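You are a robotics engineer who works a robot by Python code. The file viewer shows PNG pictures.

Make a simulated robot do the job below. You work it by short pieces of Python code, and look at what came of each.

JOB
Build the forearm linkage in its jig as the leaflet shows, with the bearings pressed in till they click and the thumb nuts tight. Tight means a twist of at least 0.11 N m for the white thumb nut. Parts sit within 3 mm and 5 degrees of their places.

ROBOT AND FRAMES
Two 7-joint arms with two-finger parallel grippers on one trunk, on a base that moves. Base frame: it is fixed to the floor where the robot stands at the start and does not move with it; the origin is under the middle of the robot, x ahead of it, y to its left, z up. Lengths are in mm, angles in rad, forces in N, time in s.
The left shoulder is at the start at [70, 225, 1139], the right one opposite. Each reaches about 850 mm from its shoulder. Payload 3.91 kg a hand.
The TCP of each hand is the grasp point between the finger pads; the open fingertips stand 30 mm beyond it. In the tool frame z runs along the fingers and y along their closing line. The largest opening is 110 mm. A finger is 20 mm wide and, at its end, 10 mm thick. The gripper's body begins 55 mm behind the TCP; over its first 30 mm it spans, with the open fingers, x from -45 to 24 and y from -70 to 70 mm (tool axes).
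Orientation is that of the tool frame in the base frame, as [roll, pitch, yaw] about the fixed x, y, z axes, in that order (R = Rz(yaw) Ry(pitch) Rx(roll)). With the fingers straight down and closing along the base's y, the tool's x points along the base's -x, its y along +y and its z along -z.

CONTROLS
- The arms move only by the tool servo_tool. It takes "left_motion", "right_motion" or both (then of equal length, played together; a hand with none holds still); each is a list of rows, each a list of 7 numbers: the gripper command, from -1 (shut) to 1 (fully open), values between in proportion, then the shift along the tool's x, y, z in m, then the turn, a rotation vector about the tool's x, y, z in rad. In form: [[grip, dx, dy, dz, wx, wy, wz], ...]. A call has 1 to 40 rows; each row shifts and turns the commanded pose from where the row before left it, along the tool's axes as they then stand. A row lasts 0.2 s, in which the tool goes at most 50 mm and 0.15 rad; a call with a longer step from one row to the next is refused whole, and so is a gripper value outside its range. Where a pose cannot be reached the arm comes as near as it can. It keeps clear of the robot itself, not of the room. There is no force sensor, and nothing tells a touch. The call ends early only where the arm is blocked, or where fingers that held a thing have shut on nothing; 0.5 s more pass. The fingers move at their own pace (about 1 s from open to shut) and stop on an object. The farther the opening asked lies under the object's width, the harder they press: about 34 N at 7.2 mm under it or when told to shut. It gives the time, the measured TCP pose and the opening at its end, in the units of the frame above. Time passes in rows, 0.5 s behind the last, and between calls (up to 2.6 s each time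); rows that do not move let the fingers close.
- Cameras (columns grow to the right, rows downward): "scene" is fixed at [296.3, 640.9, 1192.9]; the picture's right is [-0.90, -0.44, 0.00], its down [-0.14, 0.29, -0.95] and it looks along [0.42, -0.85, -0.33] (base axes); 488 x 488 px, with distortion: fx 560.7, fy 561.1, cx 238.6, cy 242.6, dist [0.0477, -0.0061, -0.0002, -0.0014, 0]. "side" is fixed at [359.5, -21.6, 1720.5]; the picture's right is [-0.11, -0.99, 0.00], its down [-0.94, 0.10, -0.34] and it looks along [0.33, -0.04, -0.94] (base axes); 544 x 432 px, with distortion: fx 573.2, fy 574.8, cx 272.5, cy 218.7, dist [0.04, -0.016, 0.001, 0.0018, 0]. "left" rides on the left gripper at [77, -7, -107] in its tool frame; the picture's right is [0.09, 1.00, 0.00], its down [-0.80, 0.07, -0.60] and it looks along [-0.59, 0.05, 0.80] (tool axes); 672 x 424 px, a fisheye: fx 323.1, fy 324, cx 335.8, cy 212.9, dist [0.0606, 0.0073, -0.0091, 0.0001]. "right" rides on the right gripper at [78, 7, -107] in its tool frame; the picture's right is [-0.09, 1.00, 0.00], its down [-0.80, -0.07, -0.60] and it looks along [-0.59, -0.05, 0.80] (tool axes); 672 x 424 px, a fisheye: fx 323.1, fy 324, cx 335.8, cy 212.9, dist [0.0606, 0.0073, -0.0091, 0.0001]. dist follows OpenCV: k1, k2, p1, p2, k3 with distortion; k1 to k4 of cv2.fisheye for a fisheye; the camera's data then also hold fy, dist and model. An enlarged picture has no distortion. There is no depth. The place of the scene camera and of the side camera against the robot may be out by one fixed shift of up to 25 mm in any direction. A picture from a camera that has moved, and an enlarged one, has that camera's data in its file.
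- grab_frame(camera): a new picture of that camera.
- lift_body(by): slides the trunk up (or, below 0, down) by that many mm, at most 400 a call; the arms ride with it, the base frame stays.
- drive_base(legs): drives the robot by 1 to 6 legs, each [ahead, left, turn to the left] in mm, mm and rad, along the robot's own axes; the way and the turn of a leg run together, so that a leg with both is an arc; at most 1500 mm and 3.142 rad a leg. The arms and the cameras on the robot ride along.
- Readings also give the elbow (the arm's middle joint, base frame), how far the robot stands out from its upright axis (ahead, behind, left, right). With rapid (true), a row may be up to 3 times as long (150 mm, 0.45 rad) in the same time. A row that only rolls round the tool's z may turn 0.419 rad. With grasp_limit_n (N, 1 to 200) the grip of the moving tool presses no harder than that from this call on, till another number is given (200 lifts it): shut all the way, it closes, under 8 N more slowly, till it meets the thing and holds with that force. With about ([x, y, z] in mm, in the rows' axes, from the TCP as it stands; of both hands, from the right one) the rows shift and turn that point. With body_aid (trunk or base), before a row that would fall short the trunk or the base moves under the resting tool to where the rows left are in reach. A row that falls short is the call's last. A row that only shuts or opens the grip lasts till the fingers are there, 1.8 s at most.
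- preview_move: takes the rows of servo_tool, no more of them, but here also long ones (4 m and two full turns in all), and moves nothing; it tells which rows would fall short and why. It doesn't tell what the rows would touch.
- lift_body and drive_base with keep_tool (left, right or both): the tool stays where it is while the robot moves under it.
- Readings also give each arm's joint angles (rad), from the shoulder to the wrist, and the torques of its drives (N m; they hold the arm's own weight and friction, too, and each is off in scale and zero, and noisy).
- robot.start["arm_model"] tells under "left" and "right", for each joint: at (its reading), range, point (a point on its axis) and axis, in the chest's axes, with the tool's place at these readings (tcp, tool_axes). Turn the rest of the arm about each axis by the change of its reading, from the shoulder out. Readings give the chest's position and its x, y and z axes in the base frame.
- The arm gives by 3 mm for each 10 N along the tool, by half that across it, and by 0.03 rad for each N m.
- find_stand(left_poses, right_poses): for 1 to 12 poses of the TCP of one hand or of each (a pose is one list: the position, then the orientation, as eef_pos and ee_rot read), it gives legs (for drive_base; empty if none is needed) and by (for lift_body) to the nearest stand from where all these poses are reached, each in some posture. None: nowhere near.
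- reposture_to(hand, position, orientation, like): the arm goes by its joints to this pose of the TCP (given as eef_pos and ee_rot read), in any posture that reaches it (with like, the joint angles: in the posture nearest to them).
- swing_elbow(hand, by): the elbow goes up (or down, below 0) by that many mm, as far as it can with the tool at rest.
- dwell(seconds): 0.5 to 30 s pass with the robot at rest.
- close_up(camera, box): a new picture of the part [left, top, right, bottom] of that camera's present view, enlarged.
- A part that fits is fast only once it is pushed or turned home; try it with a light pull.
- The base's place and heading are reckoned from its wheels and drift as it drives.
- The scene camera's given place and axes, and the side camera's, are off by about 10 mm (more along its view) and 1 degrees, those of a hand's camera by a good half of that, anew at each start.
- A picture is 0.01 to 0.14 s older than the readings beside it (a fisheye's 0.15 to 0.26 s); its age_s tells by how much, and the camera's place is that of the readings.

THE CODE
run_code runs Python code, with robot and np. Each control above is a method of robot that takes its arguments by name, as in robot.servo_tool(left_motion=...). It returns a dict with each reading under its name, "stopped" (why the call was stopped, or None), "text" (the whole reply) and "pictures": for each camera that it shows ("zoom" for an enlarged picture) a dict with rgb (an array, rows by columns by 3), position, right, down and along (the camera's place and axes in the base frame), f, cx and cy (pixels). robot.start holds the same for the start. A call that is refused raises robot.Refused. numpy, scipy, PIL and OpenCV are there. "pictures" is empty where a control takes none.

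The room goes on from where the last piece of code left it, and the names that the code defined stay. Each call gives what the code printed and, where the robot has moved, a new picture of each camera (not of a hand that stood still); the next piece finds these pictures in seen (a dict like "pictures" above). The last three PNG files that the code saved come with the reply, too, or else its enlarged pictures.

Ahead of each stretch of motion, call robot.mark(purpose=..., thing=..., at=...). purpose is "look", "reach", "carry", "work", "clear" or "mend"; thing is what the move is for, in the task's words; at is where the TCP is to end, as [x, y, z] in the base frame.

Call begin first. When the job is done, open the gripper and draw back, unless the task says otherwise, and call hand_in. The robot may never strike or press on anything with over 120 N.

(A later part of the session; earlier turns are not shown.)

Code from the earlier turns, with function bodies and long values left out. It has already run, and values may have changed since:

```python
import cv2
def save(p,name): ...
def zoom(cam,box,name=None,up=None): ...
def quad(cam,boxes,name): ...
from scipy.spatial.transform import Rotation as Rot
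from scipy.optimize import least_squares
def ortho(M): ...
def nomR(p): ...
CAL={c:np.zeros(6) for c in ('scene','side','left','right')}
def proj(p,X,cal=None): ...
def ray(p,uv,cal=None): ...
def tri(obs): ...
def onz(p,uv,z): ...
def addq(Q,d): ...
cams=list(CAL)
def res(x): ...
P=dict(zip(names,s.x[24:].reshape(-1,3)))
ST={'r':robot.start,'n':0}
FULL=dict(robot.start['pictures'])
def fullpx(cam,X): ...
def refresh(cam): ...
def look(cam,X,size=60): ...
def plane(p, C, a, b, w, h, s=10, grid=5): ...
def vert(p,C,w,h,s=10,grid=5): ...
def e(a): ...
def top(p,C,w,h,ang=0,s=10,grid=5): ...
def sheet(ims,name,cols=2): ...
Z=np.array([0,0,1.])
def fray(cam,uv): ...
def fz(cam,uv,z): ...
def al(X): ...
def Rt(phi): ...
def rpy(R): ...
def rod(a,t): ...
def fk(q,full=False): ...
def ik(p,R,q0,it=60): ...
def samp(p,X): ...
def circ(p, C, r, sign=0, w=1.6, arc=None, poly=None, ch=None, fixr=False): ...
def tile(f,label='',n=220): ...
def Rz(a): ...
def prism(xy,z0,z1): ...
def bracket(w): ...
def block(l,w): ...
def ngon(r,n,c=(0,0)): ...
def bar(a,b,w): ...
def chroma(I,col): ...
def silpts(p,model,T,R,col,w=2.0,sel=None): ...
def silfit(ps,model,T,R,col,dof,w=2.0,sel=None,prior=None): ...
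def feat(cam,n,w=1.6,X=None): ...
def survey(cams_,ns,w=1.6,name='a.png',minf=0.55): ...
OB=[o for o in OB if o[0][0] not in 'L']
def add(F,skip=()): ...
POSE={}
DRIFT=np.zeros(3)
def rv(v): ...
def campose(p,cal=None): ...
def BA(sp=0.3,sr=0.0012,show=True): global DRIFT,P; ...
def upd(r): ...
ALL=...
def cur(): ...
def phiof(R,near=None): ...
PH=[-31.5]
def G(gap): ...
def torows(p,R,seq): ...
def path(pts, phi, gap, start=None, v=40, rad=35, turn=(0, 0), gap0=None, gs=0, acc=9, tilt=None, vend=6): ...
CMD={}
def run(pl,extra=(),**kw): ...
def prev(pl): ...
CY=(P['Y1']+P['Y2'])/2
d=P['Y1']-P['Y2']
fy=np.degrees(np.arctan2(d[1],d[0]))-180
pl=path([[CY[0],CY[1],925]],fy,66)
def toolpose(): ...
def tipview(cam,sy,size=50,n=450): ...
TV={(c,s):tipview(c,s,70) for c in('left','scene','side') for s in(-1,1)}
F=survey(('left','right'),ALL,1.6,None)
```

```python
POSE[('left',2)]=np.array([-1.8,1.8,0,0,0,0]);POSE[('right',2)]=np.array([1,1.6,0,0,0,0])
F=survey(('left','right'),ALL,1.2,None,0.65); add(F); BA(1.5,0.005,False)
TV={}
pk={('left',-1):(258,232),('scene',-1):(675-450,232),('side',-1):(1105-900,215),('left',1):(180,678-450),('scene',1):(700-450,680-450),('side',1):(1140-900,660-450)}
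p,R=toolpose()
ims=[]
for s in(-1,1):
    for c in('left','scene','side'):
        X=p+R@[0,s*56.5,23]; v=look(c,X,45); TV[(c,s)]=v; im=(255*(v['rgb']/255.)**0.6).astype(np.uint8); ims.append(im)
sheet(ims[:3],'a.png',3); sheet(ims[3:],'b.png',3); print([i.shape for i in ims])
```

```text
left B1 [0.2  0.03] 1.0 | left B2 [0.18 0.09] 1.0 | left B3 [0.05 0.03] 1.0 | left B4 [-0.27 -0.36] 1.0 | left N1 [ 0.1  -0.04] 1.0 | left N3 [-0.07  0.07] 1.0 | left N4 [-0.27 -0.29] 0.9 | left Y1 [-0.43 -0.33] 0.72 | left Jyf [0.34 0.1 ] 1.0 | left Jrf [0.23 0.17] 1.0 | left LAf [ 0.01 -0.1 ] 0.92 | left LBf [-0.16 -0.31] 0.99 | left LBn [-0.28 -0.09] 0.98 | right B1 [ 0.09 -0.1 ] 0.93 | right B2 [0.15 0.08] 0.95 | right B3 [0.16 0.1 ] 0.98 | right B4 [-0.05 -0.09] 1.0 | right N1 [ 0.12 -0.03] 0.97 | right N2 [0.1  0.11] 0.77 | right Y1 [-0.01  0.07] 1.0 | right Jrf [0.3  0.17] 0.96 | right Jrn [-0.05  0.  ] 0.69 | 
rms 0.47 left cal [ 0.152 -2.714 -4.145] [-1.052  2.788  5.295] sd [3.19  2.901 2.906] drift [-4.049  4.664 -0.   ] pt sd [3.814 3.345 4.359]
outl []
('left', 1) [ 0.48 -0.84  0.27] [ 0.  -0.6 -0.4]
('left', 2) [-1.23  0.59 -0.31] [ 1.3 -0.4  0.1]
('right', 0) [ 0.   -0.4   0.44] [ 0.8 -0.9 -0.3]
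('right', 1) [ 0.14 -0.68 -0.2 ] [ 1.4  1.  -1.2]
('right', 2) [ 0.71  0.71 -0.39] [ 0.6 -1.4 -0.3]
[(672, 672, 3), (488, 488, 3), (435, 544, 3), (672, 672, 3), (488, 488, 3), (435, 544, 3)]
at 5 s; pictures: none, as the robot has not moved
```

View /workdir/runs/start0/a.png

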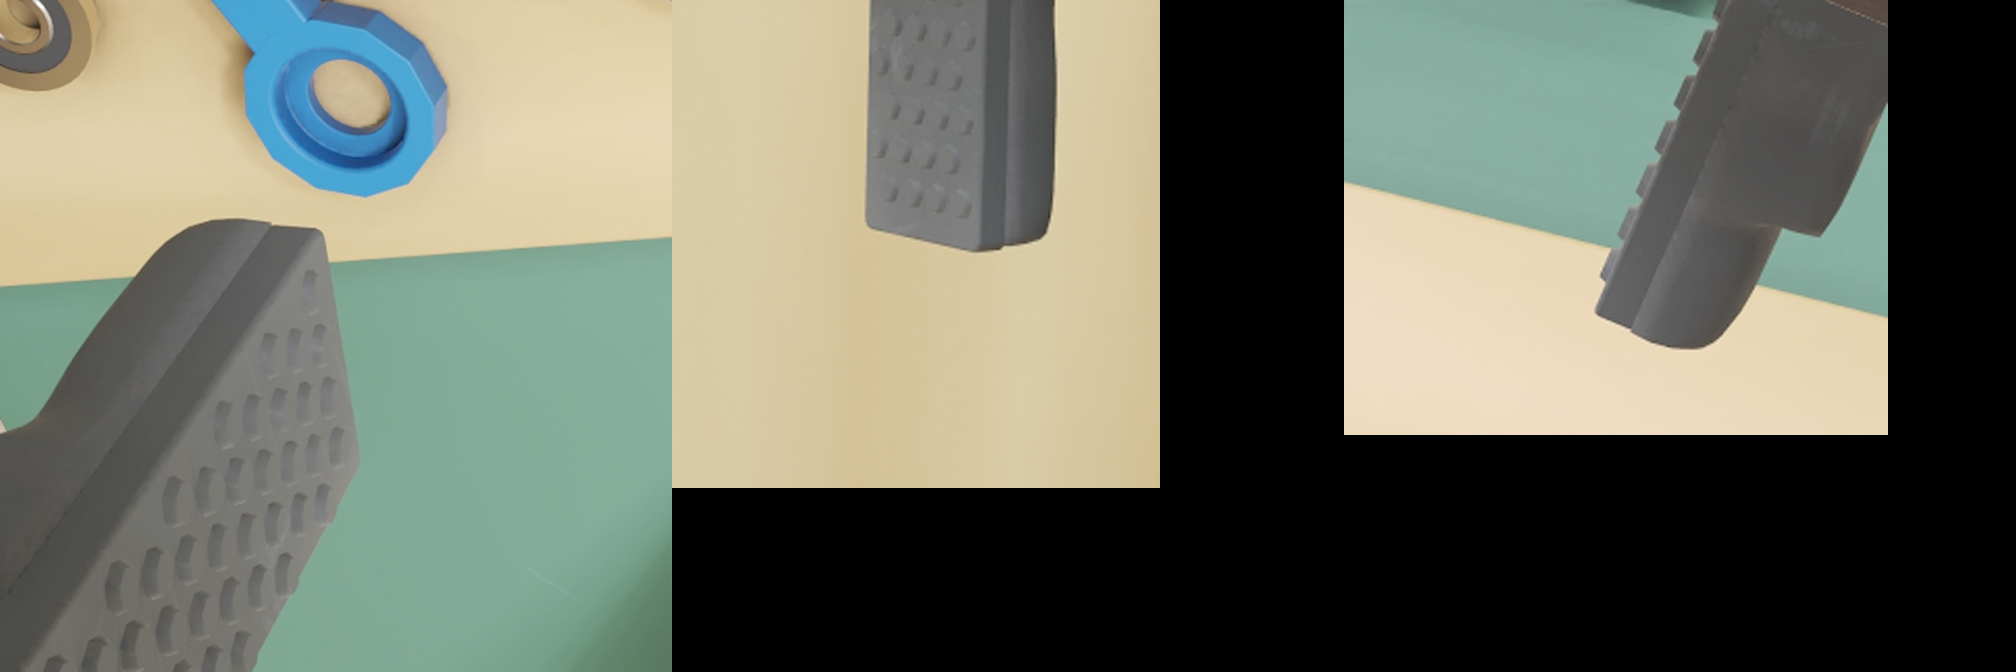

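View /workdir/runs/start0/b.png

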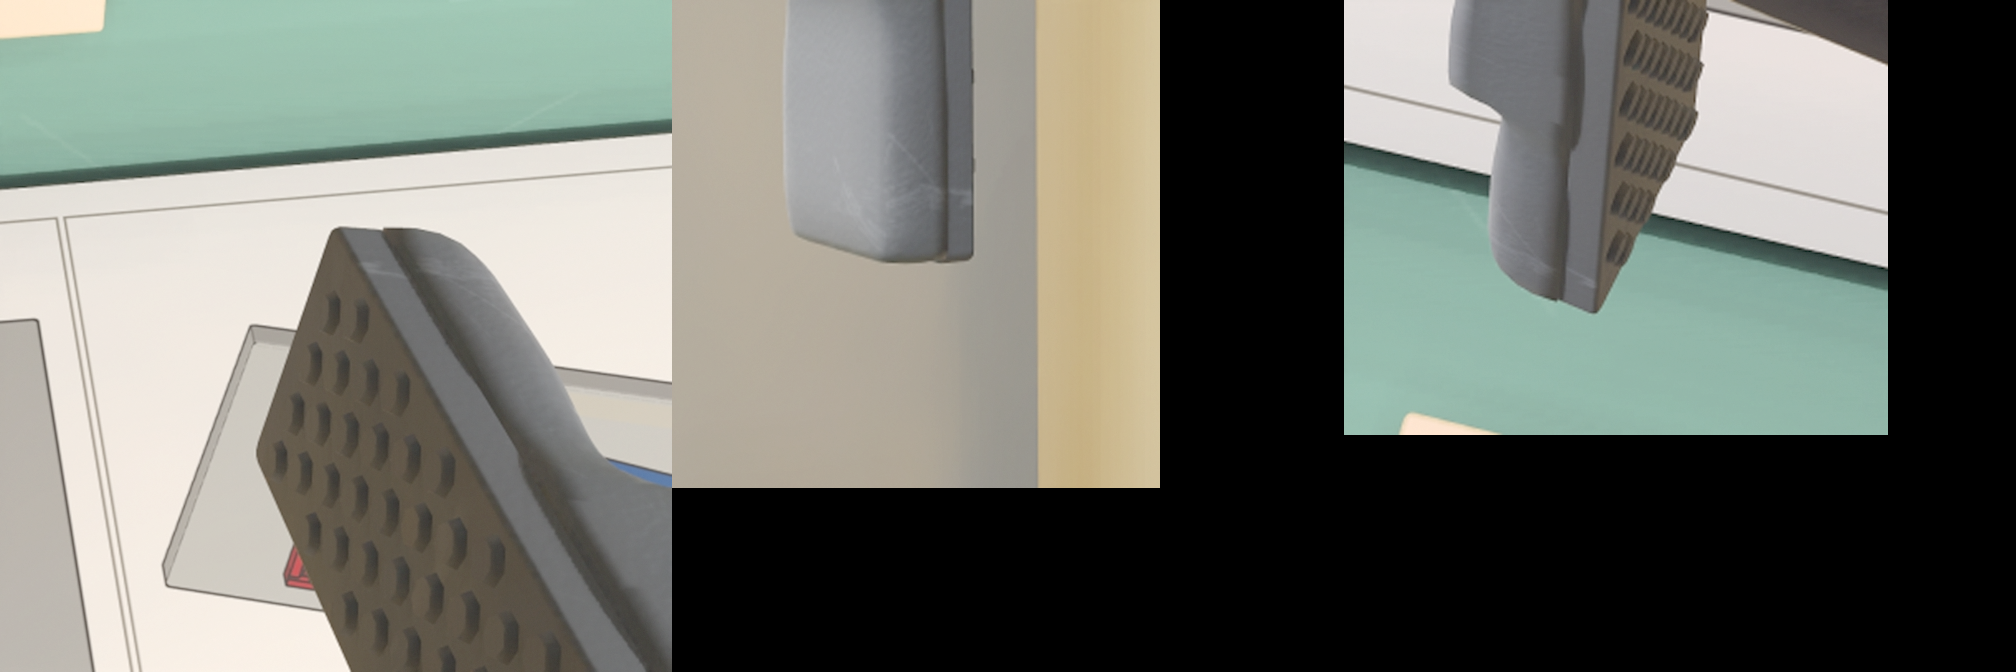

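```python
tc={(1,-1):[('left',(324,229)),('scene',(308,254)),('side',(250,315))],(-1,-1):[('left',(360,461)),('scene',(193,226))],(1,1):[('left',(335,226)),('scene',(301,260)),('side',(253,315))],(-1,1):[('left',(255,454))]}
p,R=toolpose()
for (sx,sy),l in tc.items():
    if len(l)>1:
        X=tri([(TV[(c,sy)],uv) for c,uv in l]); print(sx,sy,R.T@(X-p),[(proj(TV[(c,sy)],X)-uv).round(1) for c,uv in l])
```

```text
1 -1 [  9.283 -57.764  23.078] [array([-5.7,  2.9]), array([-2.3,  0.8]), array([-3.2,  2.7])]
-1 -1 [ -9.565 -57.274  22.631] [array([1. , 0.7]), array([0.8, 0.1])]
1 1 [ 8.737 55.115 23.217] [array([-2. ,  5.7]), array([1.2, 0.5]), array([-3.5,  2.7])]
at 5 s; pictures: none, as the robot has not moved
```

```python
TIP2=(tc,TV,cur())
robot.mark(purpose='reach',thing='yellow block',at=[CY[0],CY[1],915])
r=run(path([[CY[0],CY[1],960],[CY[0],CY[1],915]],fy,66))
sheet([top(look(c,P[n],80),P[n],40,40,0,10) for c,n in (('left','Y1'),('left','Y2'),('left','LBn'),('left','N4'),('left','N3'),('left','LAn'))],'a.png',3)
```

```text
t 10.4 stopped None pos [496.7, -300.1, 918.3] rot [-3.14, 0.003, -0.412] gap 66.2 
  q [1.939, -0.145, -2.213, 1.703, -0.84, 0.274, 0.401] tau [14.03, 3.78, 5.27, -2.2, 0.03, -0.11, -0.02]
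  rows 22 err [-2.9   1.74  3.3 ] [ 2.7  2.1 -1.9]
at 10 s; pictures: scene, left, side, a.png
```

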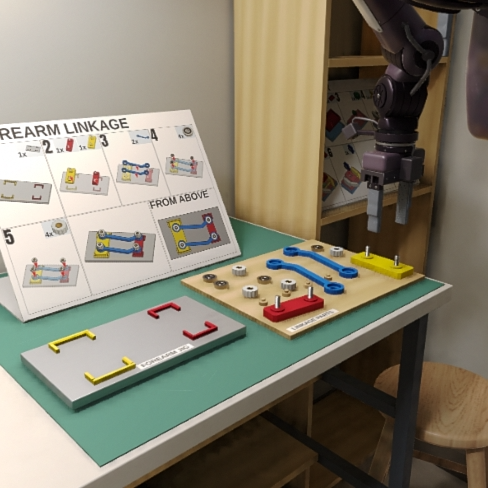

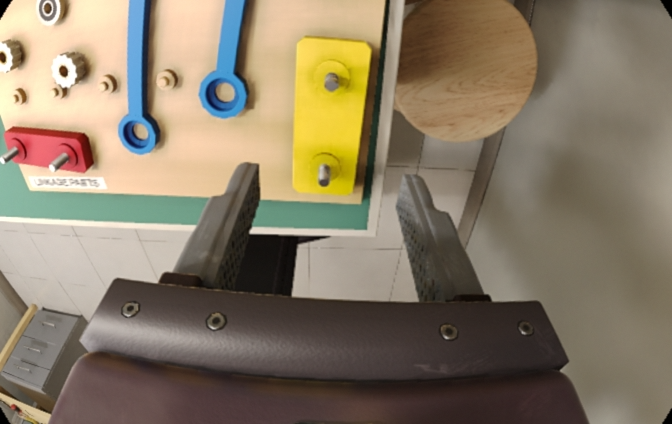

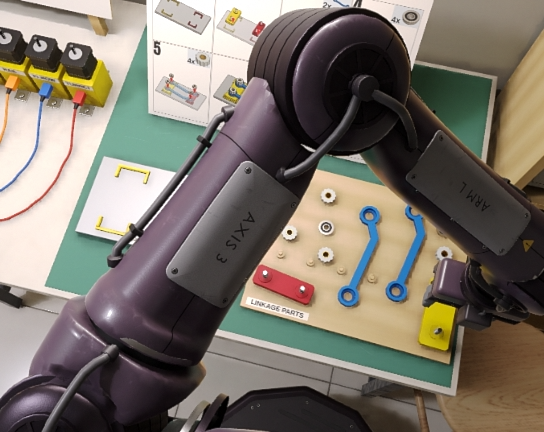

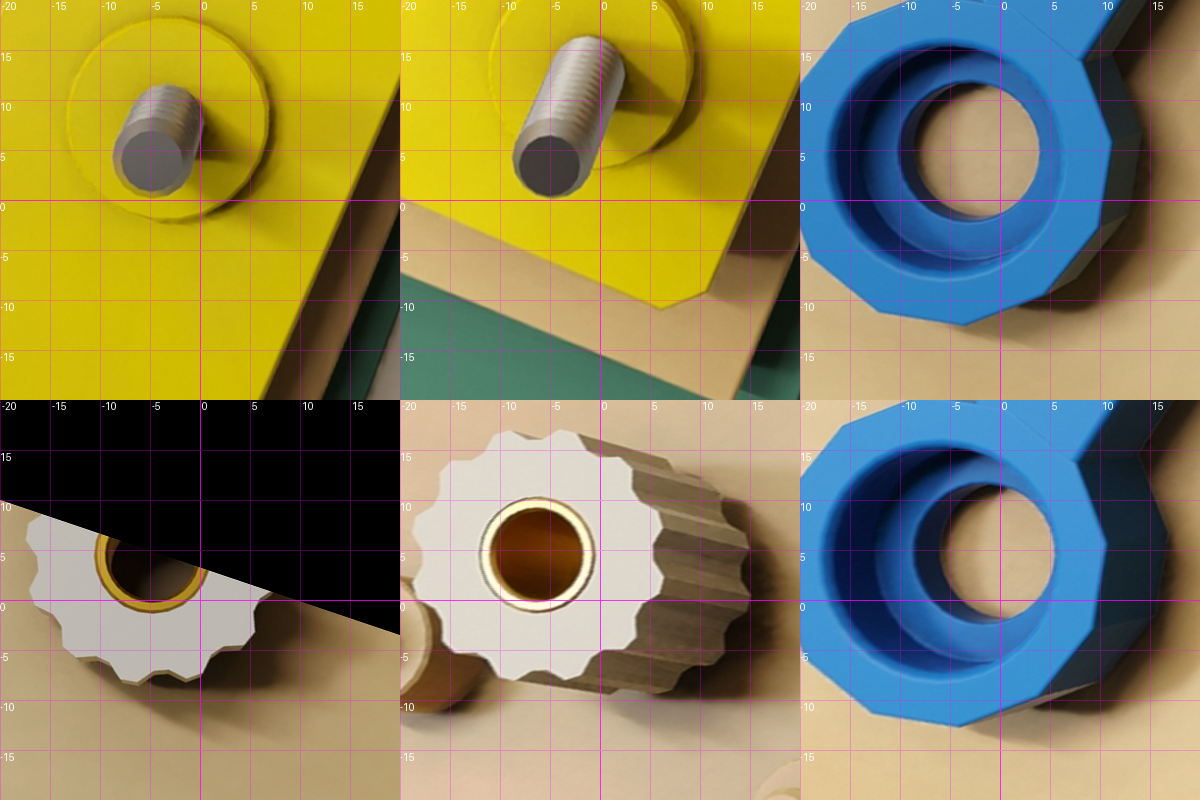

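```python
g=robot.grab_frame(camera='left'); print(g.keys(), g['text'])
def camtool(pic):
    return pic['position'],nomR(pic)
p0=np.array(robot.start['left_eef_pos']);R0=Rot.from_euler('xyz',robot.start['left_ee_rot']).as_matrix(); pic=robot.start['pictures']['left']
TC=R0.T@(pic['position']-p0); RC=R0.T@nomR(pic); print(TC,RC)
def read():
    pic=robot.grab_frame(camera='left')['pictures']['left']; R=nomR(pic)@RC.T; return pic['position']-R@TC,R
print(read()[0],cur()[0], seen['left']['position'],r['pictures']['left']['position'] if 'left' in r['pictures'] else None)
POSE[('left',3)]=np.array([-4,-5.3,0,0,0,0])
F=survey(('left',),ALL,1.6,'a.png',0.6)
p,R=toolpose(); TV3={}; ims=[]
for c in('left','scene','right'):
    for s in(-1,1):
        v=look(c,p+R@[0,s*34.5,23],45); TV3[(c,s)]=v; ims.append((255*(v['rgb']/255.)**0.6).astype(np.uint8))
sheet(ims[:4],'b.png',2);sheet(ims[4:],'c.png',2)
```

```text
dict_keys(['stopped', 'text', 'taken', 'pictures']) taken
[  77.92    -7.41  -107.862] [[ 0.089 -0.8   -0.594]
 [ 0.996  0.071  0.053]
 [-0.001 -0.596  0.803]]
[ 497.26  -300.369  917.1  ] [ 496.7 -300.1  918.3] [ 571.5 -325.  1025. ] None
left R2 [0.04 1.52] 1.0 | left Y1 [-0.11 -0.46] 0.92 | left Y2 [-0.68 -0.27] 0.79 | left LAn [-0.02  0.77] 0.66 | left LBn [0.01 0.21] 0.6 | left Tb1 [-0.14  1.57] 1.0 | left Tb2 [-0.22  1.27] 1.0 |
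at 10 s; pictures: a.png, b.png, c.png
```

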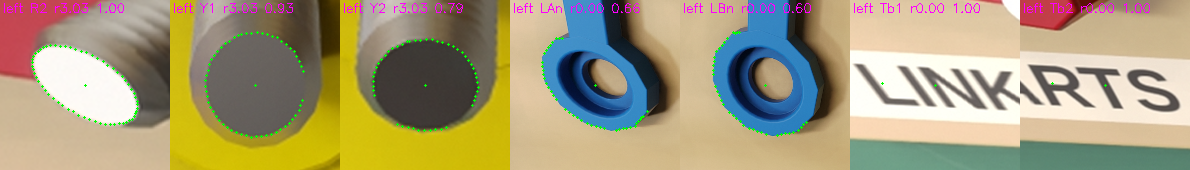

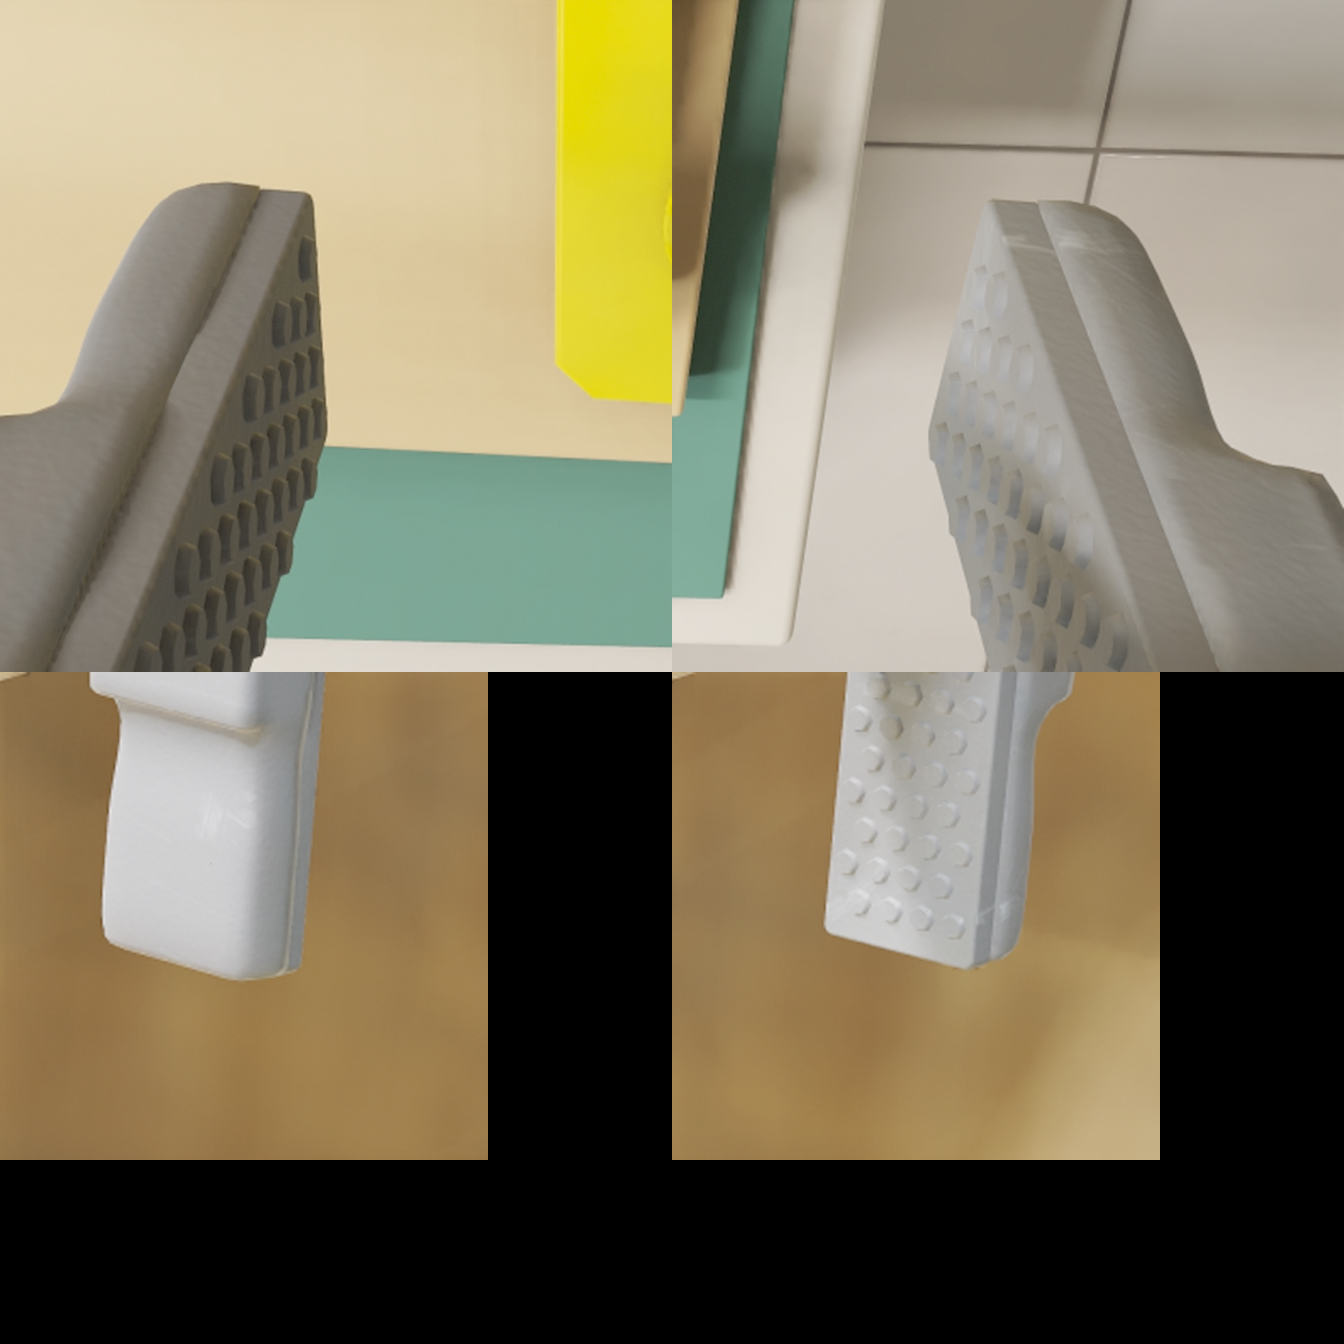

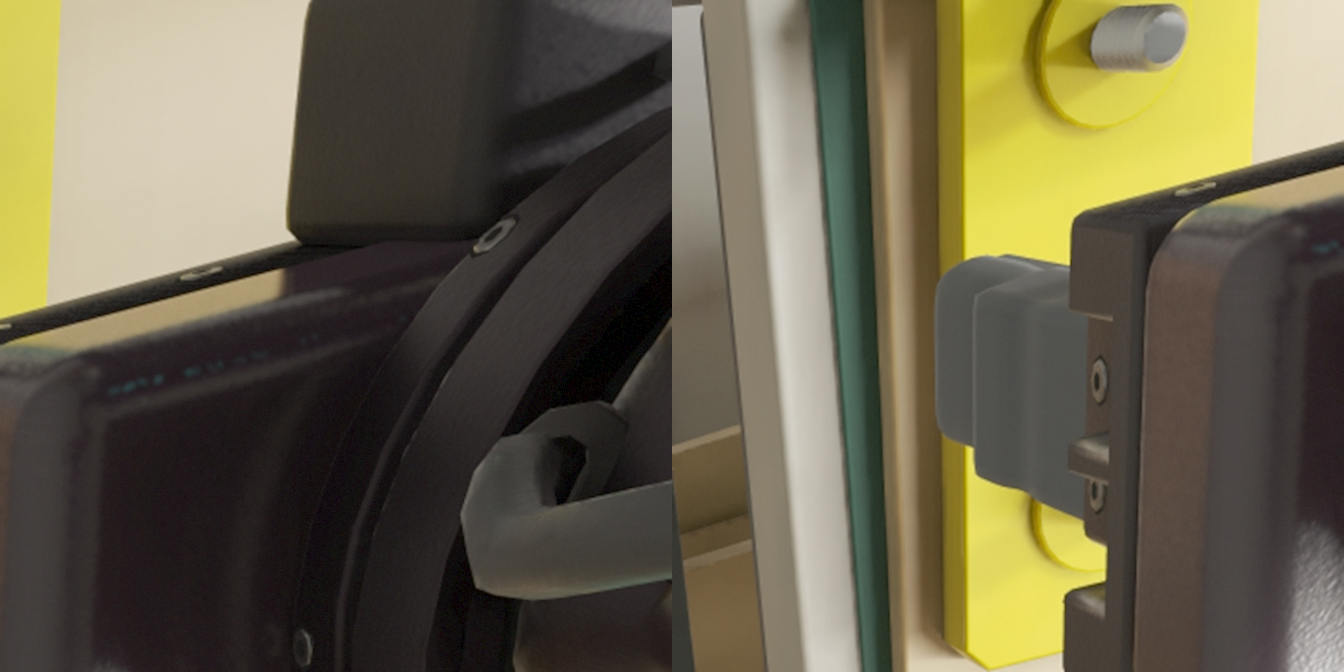

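```python
def slim(p): return {k:v for k,v in p.items() if k not in('rgb','_f')}
TO=[]  # state pic, sx, sy, gap, view, uv
for (sx,sy),l in tc.items():
    for c,uv in l: TO.append((slim(TV[('left',1)]),sx,sy,110.1,slim(TV[(c,sy)]),np.array(uv,float)))
for sx,sy,c,uv in ((1,-1,'left',(312,193)),(-1,-1,'left',(328,435)),(1,1,'left',(316,199)),(-1,1,'left',(255,435)),(-1,-1,'scene',(301,297)),(1,1,'scene',(152,259)),(-1,1,'scene',(300,299))):
    TO.append((slim(TV3[('left',1)]),sx,sy,66.2,slim(TV3[(c,sy)]),np.array(uv,float)))
TIP=np.array([9.4,1.3,25.])
def BA(sp=1.5,sr=0.004,show=True):
    global P,DRIFT,TIP
    ns=sorted({o[0] for o in OB}); sts=sorted({(o[1]['cam'],o[1]['st']) for o in OB if o[1]['cam'] in('left','right')})
    AO=OB+[('F',t[4],t[5],2.0 if t[4]['cam']=='left' else 1.5) for t in TO]+[('G',t[0],np.zeros(2),1) for t in TO]; nO=len(OB); nT=len(TO)
    ni=np.array([ns.index(o[0]) for o in OB]); ci=np.array([cams.index(o[1]['cam']) for o in AO])
    si=np.array([sts.index((o[1]['cam'],o[1]['st'])) if o[1]['cam'] in('left','right') else -1 for o in AO]); d0=np.array([o[1]['cam'] in('left','right') and o[1]['st']==0 for o in AO])
    O=np.array([o[1]['position'] for o in AO]); R0=np.array([nomR(o[1]) for o in AO]); K=np.array([[o[1]['f'],o[1]['cx'],o[1]['cy']] for o in AO])[:nO+nT]; UV=np.array([o[2] for o in AO])[:nO+nT]; SG=np.array([o[3] for o in AO])[:nO+nT]
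    TS=np.array([t[1:4] for t in TO],float); k0=30+6*len(sts)
    groups=[[ns.index(n) for n in g if n in ns] for g in (['B1','B2','B3','B4'],['N1','N2','N3','N4'],['P1','P2','P3','P4'],['R1','R2','Y1','Y2'],['Jyf','Jyn','Jrf','Jrn'],['LAf','LAn','LBf','LBn'],['Tj1','Tj2'],['Tb1','Tb2'],['Syf','Syn','Srf','Srn'])]
    pri=np.r_[[18,18,18,.017,.017,.017]*2,[4,4,4,.008,.008,.008]*2,8,8,.02,1,1,4,[sp,sp,sp,sr,sr,sr]*len(sts)]; mu=np.zeros(k0); mu[27:30]=[9.7,1,30]
    def f(x):
        c=x[:24].reshape(4,6); d=np.r_[x[30:k0].reshape(-1,6),np.zeros((1,6))]; X=x[k0:].reshape(-1,3)
        oc=np.einsum('nij,nj->ni',R0,c[ci,:3]); o=O+oc+d[si,:3]; Qs=Rot.from_rotvec(d[:,3:]).as_matrix()[si]; R=Qs@R0@Rot.from_rotvec(c[:,3:]).as_matrix()[ci]
        Q=rv(Z*x[26]); o[d0]=o[d0]@Q.T+np.r_[x[24:26],0]; R[d0]=Q@R[d0]
        xt=np.c_[TS[:,0]*x[27],TS[:,1]*(TS[:,2]/2+x[28]),np.full(nT,x[29])]
        k=slice(nO+nT,None); XT=o[k]+np.einsum('nij,nj->ni',Qs[k],np.einsum('nij,nj->ni',R0[k]@RC.T,xt-TC)-oc[k])
        k=slice(0,nO+nT); q=np.einsum('ni,nij->nj',np.r_[X[ni],XT]-o[k],R[k]); r=(K[:,:1]*q[:,:2]/q[:,2:]+K[:,1:]-UV)/SG[:,None]
        r=r/(1+(r/2.5)**2)**.25
        return np.concatenate([r.ravel(),(x[:k0]-mu)/pri]+[(X[g,2]-X[g,2].mean())/0.05 for g in groups if g])
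    x0=np.r_[np.concatenate([CAL[c] for c in cams]),DRIFT,TIP,np.concatenate([POSE.get(s,np.zeros(6)) for s in sts]),np.array([P[n] for n in ns]).ravel()]
    s=least_squares(f,x0,x_scale='jac',max_nfev=60); x=s.x; sd=np.sqrt(np.diag(np.linalg.pinv(s.jac.T@s.jac)))
    for i,c in enumerate(cams): CAL[c]=x[6*i:6*i+6]
    DRIFT=x[24:27]; TIP=x[27:30]
    for i,k in enumerate(sts): POSE[k]=x[30+6*i:36+6*i]
    P.update(dict(zip(ns,x[k0:].reshape(-1,3))))
    r=s.fun[:2*(nO+nT)].reshape(-1,2); print('rms',np.sqrt((r**2).mean()).round(2),'left cal',CAL['left'][:3],CAL['left'][3:]*1e3,'sd',sd[12:15],'tip',TIP,sd[27:30])
    print('outl',[(AO[i][0],AO[i][1]['cam'],AO[i][1]['st'],r[i].round(1).tolist()) for i in np.where(np.linalg.norm(r,axis=1)>2.5)[0]][-12:])
    for k in [k for k in sts if k[0]=='left'][-6:]: print(k,POSE[k][:3].round(2),(POSE[k][3:]*1e3).round(1))
    if show: print({n:P[n].round(1).tolist() for n in ns if n[0] not in 'ryP'})
add(F); BA(show=False)
OB=[o for o in OB if not(o[1]['cam']=='left' and o[1]['st']==3)]
F=survey(('left',),ALL,1.0,'a.png',0.58); add(F); BA()
def toolpose():
    refresh('left'); pic=FULL['left']; pic['cam']='left'; R0=nomR(pic); R=R0@RC.T; p=pic['position']-R@TC
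    d=POSE.get(('left',ST['n']),np.zeros(6)); o=pic['position']+R0@CAL['left'][:3]; Q=rv(d[3:])
    return o+d[:3]+Q@(p-o),Q@R
print(toolpose())
```

```text
rms 0.52 left cal [ 2.329 -3.601 -1.606] [-0.811  4.001  2.989] sd [0.229 1.41  1.864] tip [ 9.742  0.981 24.882] [0.06  0.148 2.337]
outl [('P4', 'right', 0, [2.3, 1.9])]
('left', 0) [-0.16  0.44  0.4 ] [ 0.4 -0.4 -0.6]
('left', 1) [ 0.47 -0.7   0.64] [-0. -1. -0.]
('left', 2) [-0.93  0.48  0.21] [1.9 0.2 0.5]
('left', 3) [-0.84 -0.31 -0.64] [ 1.5 -1.6 -0.7]
left N3 [-0.    0.12] 1.0 | left R2 [ 0.05 -0.03] 1.0 | left Y1 [-0.03 -0.  ] 0.92 | left Y2 [ 0.02 -0.03] 0.85 | left LAn [-0.05 -0.27] 0.6 | left Tb1 [0.03 0.07] 0.99 | left Tb2 [ 0.01 -0.05] 0.98 | 
rms 0.52 left cal [ 2.307 -3.608 -1.626] [-0.808  4.127  3.017] sd [0.229 1.408 1.863] tip [ 9.743  0.987 24.89 ] [0.06  0.148 2.337]
outl [('P4', 'right', 0, [2.3, 1.9])]
('left', 0) [-0.15  0.44  0.47] [ 0.4 -0.2 -0.6]
('left', 1) [ 0.44 -0.7   0.63] [-0.  -0.8 -0. ]
('left', 2) [-0.93  0.45  0.21] [2.  0.5 0.5]
('left', 3) [-0.82 -0.28 -0.7 ] [ 1.6 -1.  -0.8]
{'B1': [747.0, -113.1, 820.6], 'B2': [716.3, -96.9, 820.6], 'B3': [661.8, -148.0, 820.6], 'B4': [636.2, -338.6, 820.6], 'Jrf': [744.7, 31.8, 819.7], 'Jrn': [653.6, 65.8, 819.7], 'Jyf': [799.6, 161.3, 819.7], 'Jyn': [697.3, 199.6, 819.7], 'LAf': [674.2, -222.5, 822.5], 'LAn': [545.8, -165.7, 822.5], 'LBf': [673.4, -298.9, 822.5], 'LBn': [544.8, -242.1, 822.5], 'N1': [714.8, -159.0, 826.7], 'N2': [658.3, -86.7, 826.7], 'N3': [614.5, -139.7, 826.7], 'N4': [593.9, -327.8, 826.7], 'R1': [590.5, -39.3, 847.0], 'R2': [559.9, -93.6, 847.0], 'Tb1': [552.2, -22.9, 813.8], 'Tb2': [528.1, -82.5, 813.8], 'Tj1': [675.3, 160.4, 819.8], 'Tj2': [657.6, 113.1, 819.8], 'Y1': [531.2, -312.5, 847.0], 'Y2': [474.1, -287.8, 847.0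]}
(array([ 496.567, -300.421,  916.367]), array([[ 0.916, -0.402,  0.002],
       [-0.402, -0.916,  0.003],
       [ 0.001, -0.004, -1.   ]]))
at 10 s; pictures: a.png
```

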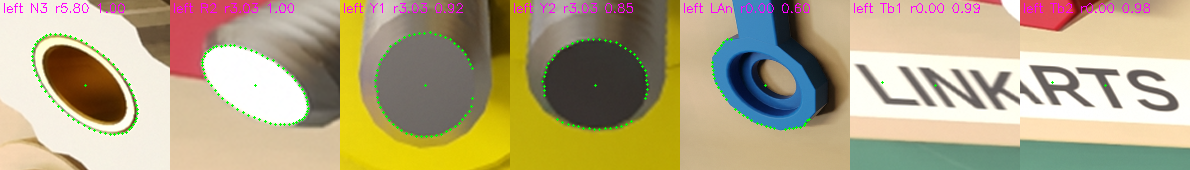

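```python
LL=140.5
LINK=[prism(ngon(16.4,12,(-LL/2,0)),-9,0),prism(ngon(16.4,12,(LL/2,0)),-9,0),prism(bar((-LL/2,0),(34.3,-17.4),11.5),-9,0),prism(bar((LL/2,0),(34.3,-17.4),11.5),-9,0)]
STATIC=list(ALL)
def fitpose(F):
    k=('left',ST['n']); pr=np.array([1.5]*3+[.004]*3)
    def f(x):
        POSE[k]=x*pr; r=[]
        for n,g in F:
            p=g['p']; sg=np.hypot(0.4,0.05*p['f']/np.linalg.norm(g['C']-p['position']))*(1 if g['frac']>.8 else 1.6)*(1.6 if n[0]=='L' else 1)
            q=(proj(p,P[n])-g['uv'])/sg; r.append(q/(1+(q@q)/6)**.4)
        return np.concatenate(r+[x])
    s=least_squares(f,POSE.get(k,np.zeros(6))/pr); f(s.x); return s
def locate(w=2.5,keep=False,name=None,ns=None,quiet=True):
    import io,contextlib
    k=('left',ST['n']); FULL['left']['st']=-1; refresh('left')
    if k not in POSE:
        prevk=max(q for q in POSE if q[0]=='left'); POSE[k]=POSE[prevk]*0.7
    with contextlib.redirect_stdout(io.StringIO()):
        F=survey(('left',),ns or STATIC,w,None,0.6)
        if F: fitpose(F)
        F=survey(('left',),ns or STATIC,0.9,name,0.6)
    if F:
        s=fitpose(F); print('loc',[(n,round(float(np.linalg.norm(onz(g['p'],g['uv'],P[n][2])-P[n])),2)) for n,g in F])
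    if keep: add(F)
    p,R=toolpose(); print('  corr',POSE[k][:3].round(2),(POSE[k][3:]*1e3).round(1),'tip',(p+R[:,2]*TIP[2]).round(2),'phi %.2f'%phiof(R),'zaxis',(R[:2,2]*1e3).round(1))
    if 'p' in CMD: print('  vs aim',(p-CMD['p']).round(2),(Rot.from_matrix(R@CMD['R'].T).as_rotvec()*1e3).round(1))
    return p,R
def T(xy,tz): return np.array([xy[0],xy[1],tz+TIP[2]])
def mark(pu,th,at): robot.mark(purpose=pu,thing=th,at=[round(float(a),1) for a in at])
CY=(P['Y1']+P['Y2'])/2; d=P['Y1']-P['Y2']; fy=np.degrees(np.arctan2(d[1],d[0]))-180
ZB=P['B1'][2]-7
tg=T(CY,ZB+3.5); mark('reach','yellow block',tg)
st=toolpose()
r=run(path([tg+Z*35,tg],fy,66,start=st,v=25,vend=3))
st=locate(keep=True)
v=look('scene',[CY[0],CY[1],ZB+15],130); save(v,'a.png')
```

```text
t 11.9 stopped None pos [504.2, -300.4, 842.7] rot [3.139, 0.0, -0.412] gap 66.2 
  q [1.67, -0.133, -2.229, 1.546, -0.899, 0.108, 0.257] tau [14.05, 0.86, 5.76, -0.92, 0.11, -0.14, 0.08]
  rows 5 err [ 1.54 -0.29  0.7 ] [-2.4  1.  -3.9]
loc [('Y1', 0.01), ('Y2', 0.02), ('LAn', 0.11), ('LBn', 0.05), ('Tb2', 0.02)]
  corr [ 0.48  0.54 -0.85] [-1.   3.1  0.4] tip [ 503.08 -300.03  817.44] phi -203.67 zaxis [ 0.3 -2. ]
  vs aim [0.41 0.13 0.33] [-2.  -0.3 -5. ]
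at 12 s; pictures: scene, left, side, a.png
```

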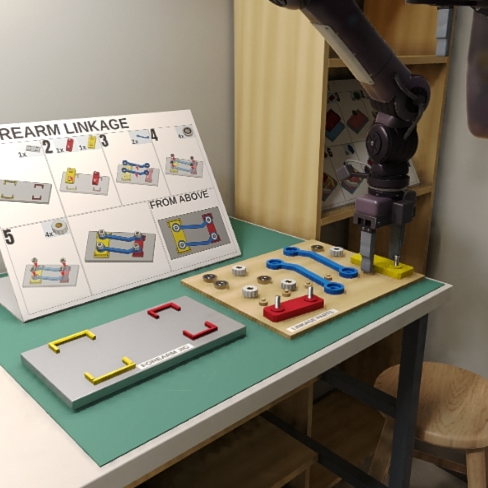

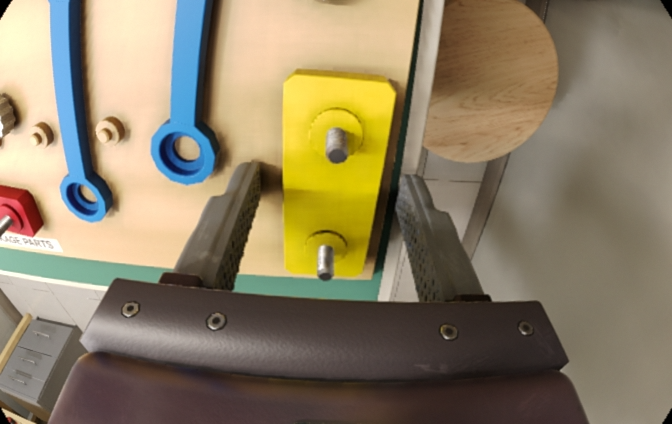

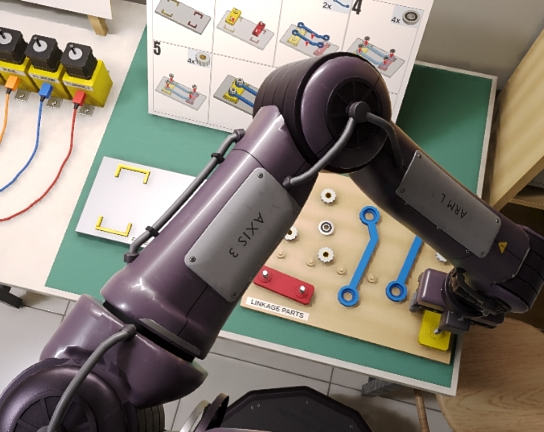

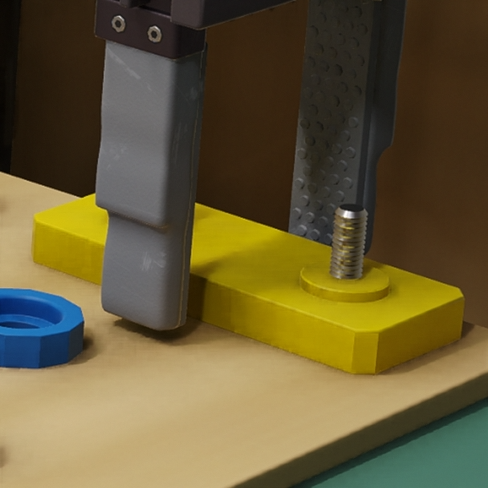

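```python
def grip(gap,**kw):
    return upd(robot.servo_tool(left_motion=[[G(gap),0,0,0,0,0,0]],**kw))
JY=(P['Jyf']+P['Jyn'])/2; JR=(P['Jrf']+P['Jrn'])/2; d=P['Jyf']-P['Jyn']+P['Jrf']-P['Jrn']; JA=np.degrees(np.arctan2(d[1],d[0])); ZJ=JY[2]; print(JY,JR,JA,np.linalg.norm(JY-JR))
r=grip(0)
STATIC=[n for n in STATIC if n[0]!='Y']
if 40<r['left_finger_gap']<46:
    tg=T(JY,ZJ+3.8+15); mark('carry','yellow block',tg)
    r=run(path([T(st[0],880),T(JY,880),tg],JA-180,0,start=st,turn=(15,15),vend=3))
    st=locate(keep=True,name='b.png')
```

```text
[748.426 180.482 819.666] [699.171  48.816 819.652] -20.507724734533394 140.5773815039907
t 13.1 stopped None pos [504.4, -300.8, 843.0] rot [3.138, 0.001, -0.411] gap 43.1 
  q [1.67, -0.133, -2.227, 1.545, -0.899, 0.112, 0.253] tau [13.63, 1.18, 5.45, -0.6, -0.03, 0.15, 0.08]
t 18.2 stopped None pos [747.2, 181.4, 861.8] rot [3.137, 0.007, -0.356] gap 43.1 
  q [1.717, 1.555, -2.18, 1.775, -1.117, -0.084, -1.173] tau [7.78, -1.5, 7.03, 0.62, -0.09, -0.05, -0.01]
  rows 20 err [-1.23  0.92 -1.56] [-1.9  8.2  1.9]
loc [('R1', 0.23), ('Jyf', 0.01), ('Jrf', 0.03), ('Jrn', 0.09), ('Tj2', 0.02), ('Tb1', 0.07)]
  corr [ 0.77  3.15 -1.43] [-2.4  1.6  0.1] tip [747.3  183.72 835.43] phi -200.36 zaxis [-6.3 -3. ]
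  vs aim [-0.96  3.31 -3.03] [-3.   6.3  2.6]
at 18 s; pictures: scene, left, side, b.png
```

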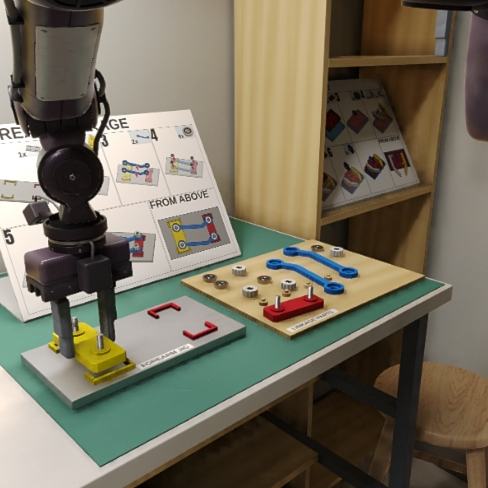

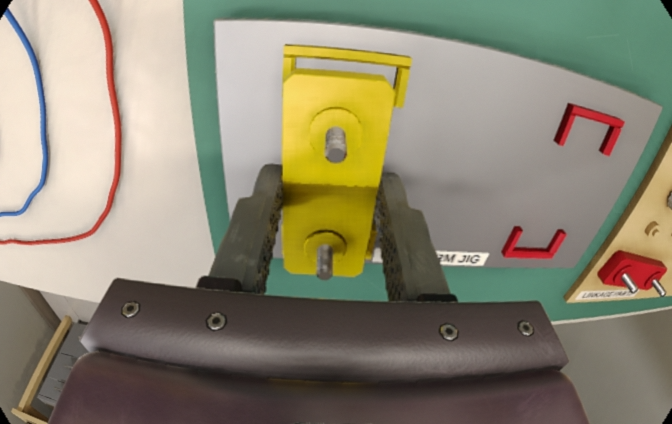

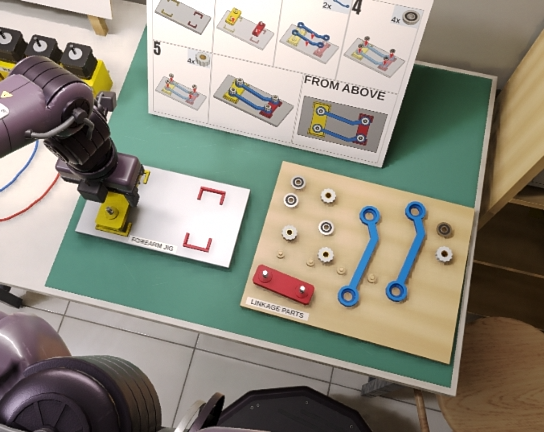

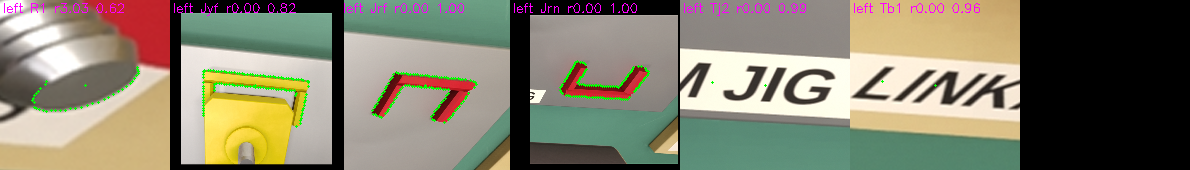

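```python
def multi(n,X,cs=('left','scene','side'),w=1.2,ims=None,minf=0.5):
    fs=[]
    for c in cs:
        f=feat(c,n,w,X)
        if f and f['frac']>minf:
            fs.append(f)
            if ims is not None: ims.append(tile(f,'%s %s %.2f'%(c,n,f['frac']),200))
    if len(fs)>1:
        Y=tri([(f['p'],f['uv']) for f in fs])
        print(n,Y.round(2),'d',(Y-X).round(2),[(f['p']['cam'],round(float(np.linalg.norm(np.cross(Y-ray(f['p'],f['uv'])[0],ray(f['p'],f['uv'])[1]))),2)) for f in fs]); return Y
    if fs: print(n,'single',fs[0]['p']['cam'],fs[0]['C'].round(2),(fs[0]['C']-X).round(2)); return fs[0]['C']
    print(n,'none')
p,R=st; ims=[]
S=[multi('Y',p+R@[s*31.1-0.3,0,TIP[2]-29.6],ims=ims) for s in(1,-1)]
sheet(ims,'a.png',3)
d=S[0]-S[1]; print((S[0]+S[1])/2-JY,np.degrees(np.arctan2(d[1],d[0])),np.linalg.norm(d),d[2]/62)
save(look('scene',JY+Z*15,140),'b.png')
```

```text
Y [776.56 173.12 864.76] d [ 0.19  0.03 -0.12] [('left', 0.12), ('scene', 0.12)]
Y [718.16 194.52 865.17] d [ 0.1  -0.21 -0.02] [('left', 0.13), ('scene', 0.12), ('side', 0.09)]
[-1.066  3.338 45.298] -20.120147024800392 62.200474460099315 -0.006517585863871171
at 18 s; pictures: a.png, b.png
```

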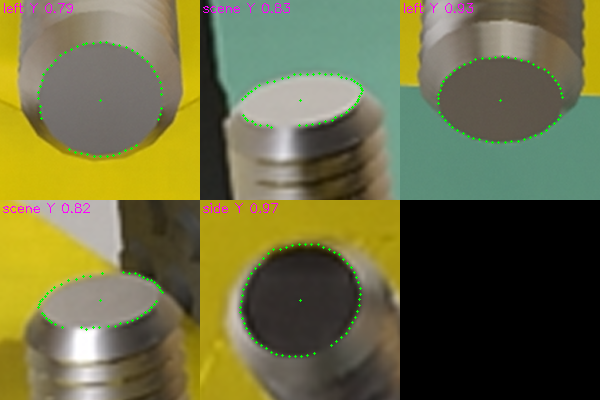

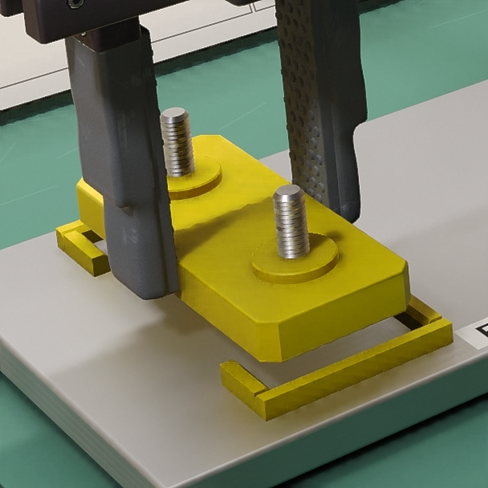

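```python
def small(st,pts,phi,gap,tilt=None):
    p,R=st; R1=Rt(phi)@(np.eye(3) if tilt is None else rv(np.array(tilt))); seq=[(np.array(q,float),R1,G(gap)) for q in pts]
    return torows(p,R,seq),seq[-1],phi
def blockpose(st,h=29.6,c='Y'):
    p,R=st; S=[multi(c,p+R@[s*31.1,0,TIP[2]-h],w=1.5) for s in(1,-1)]; d=S[0]-S[1]; C=(S[0]+S[1])/2
    a=np.degrees(np.arctan2(d[1],d[0])); da=(JA-a+90)%180-90; print('centre',C.round(2),'bottom over floor %.2f'%(C[2]-33.4-ZJ),'da %.2f'%da,'len %.2f'%np.linalg.norm(d),'slope %.4f'%(d[2]/62)); return C,da
C=(S[0]+S[1])/2; tg=p+np.r_[(JY-C)[:2],-4.5]
mark('carry','yellow block',tg-Z*7.4)
r=run(small(st,[tg+Z*1.5,tg],phiof(R)-0.39,0))
st=locate(); C,da=blockpose(st); print(C-JY)
```

```text
t 18.7 stopped None pos [749.4, 178.3, 858.8] rot [-3.136, -0.003, -0.364] gap 43.1 
  q [1.707, 1.541, -2.187, 1.777, -1.096, -0.098, -1.168] tau [7.25, -1.16, 6.8, 0.52, 0.1, -0.1, -0.03]
  rows 2 err [ 0.87 -2.15  2.98] [ 4.2 -4.8 -1.8]
loc [('Jyf', 1.08), ('Jrf', 0.84), ('Jrn', 0.04), ('Tj2', 0.02)]
  corr [1.15 2.63 1.89] [2.8 3.3 2.1] tip [747.74 180.84 834.45] phi -200.73 zaxis [3.7 8.1]
  vs aim [-0.88  0.19  3.52] [ 8.1 -3.7  0.4]
Y single left [776.81 169.81 864.07] [0.1  0.21 0.  ]
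Y [718.25 191.21 863.68] d [-0.29 -0.4  -0.35] [('left', 0.41), ('side', 0.41)]
centre [747.53 180.51 863.87] bottom over floor 10.81 da -0.43 len 62.35 slope 0.0063
[-0.894  0.031 44.207]
at 19 s; pictures: scene, left, side, 380_zoom.png, 381_zoom.png, 382_zoom.png
```

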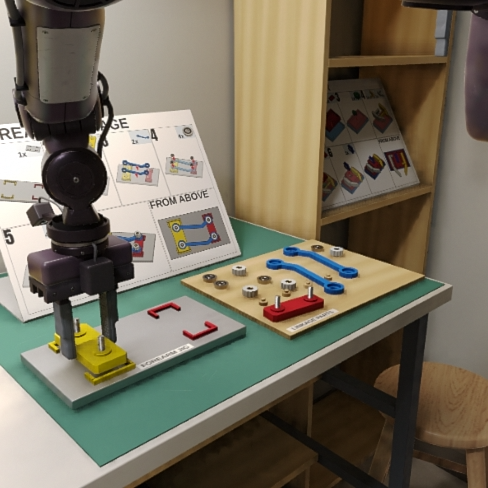

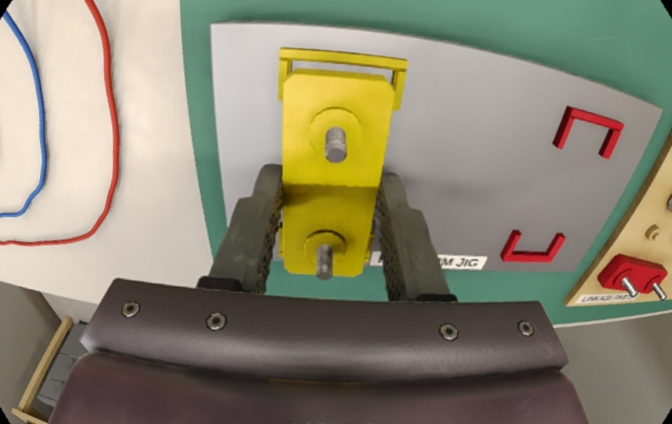

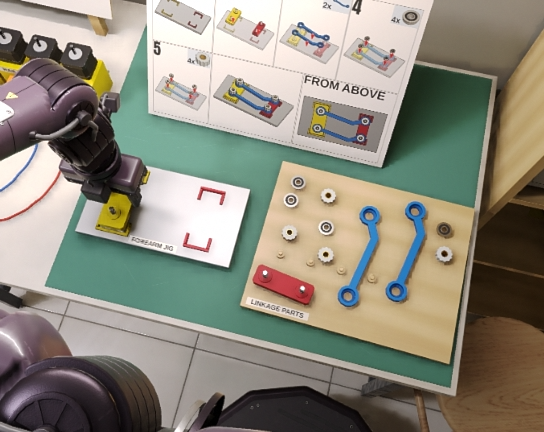

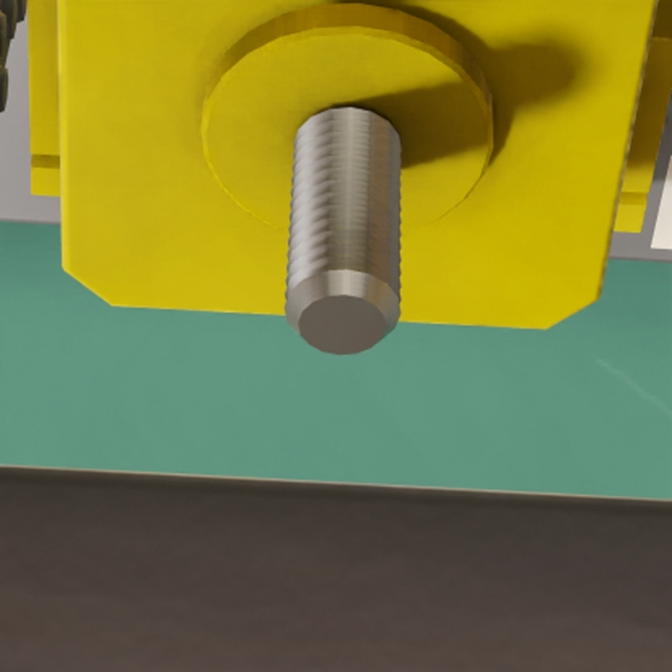

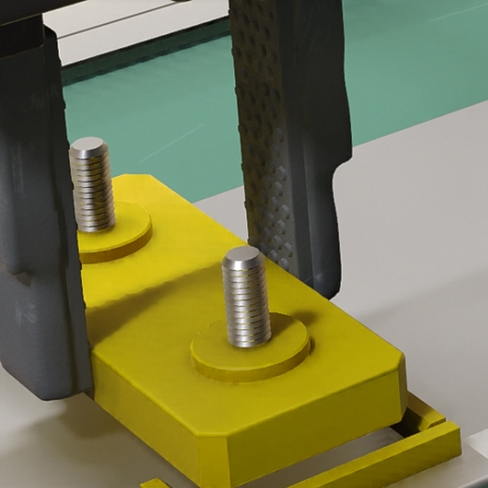

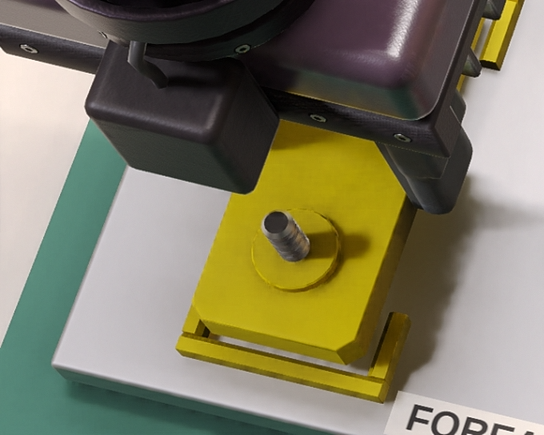

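```python
print(FULL['left']['position'],FULL['left']['age_s']); del POSE[('left',ST['n'])]
st=locate(name='a.png'); print(FULL['left']['position']); C,da=blockpose(st); print(C-JY)
```

```text
[821.6 156.5 965.4] 0.233
loc [('Jyf', 1.08), ('Jrf', 0.84), ('Jrn', 0.04), ('Tj2', 0.02)]
  corr [1.14 2.62 1.89] [2.8 3.3 2.1] tip [747.74 180.84 834.45] phi -200.73 zaxis [3.7 8.1]
  vs aim [-0.88  0.19  3.52] [ 8.1 -3.7  0.4]
[821.6 156.5 965.4]
Y single left [776.81 169.81 864.07] [0.1  0.21 0.  ]
Y [718.25 191.21 863.68] d [-0.29 -0.4  -0.35] [('left', 0.41), ('side', 0.41)]
centre [747.53 180.51 863.88] bottom over floor 10.81 da -0.43 len 62.35 slope 0.0063
[-0.895  0.026 44.21 ]
at 19 s; pictures: a.png
```

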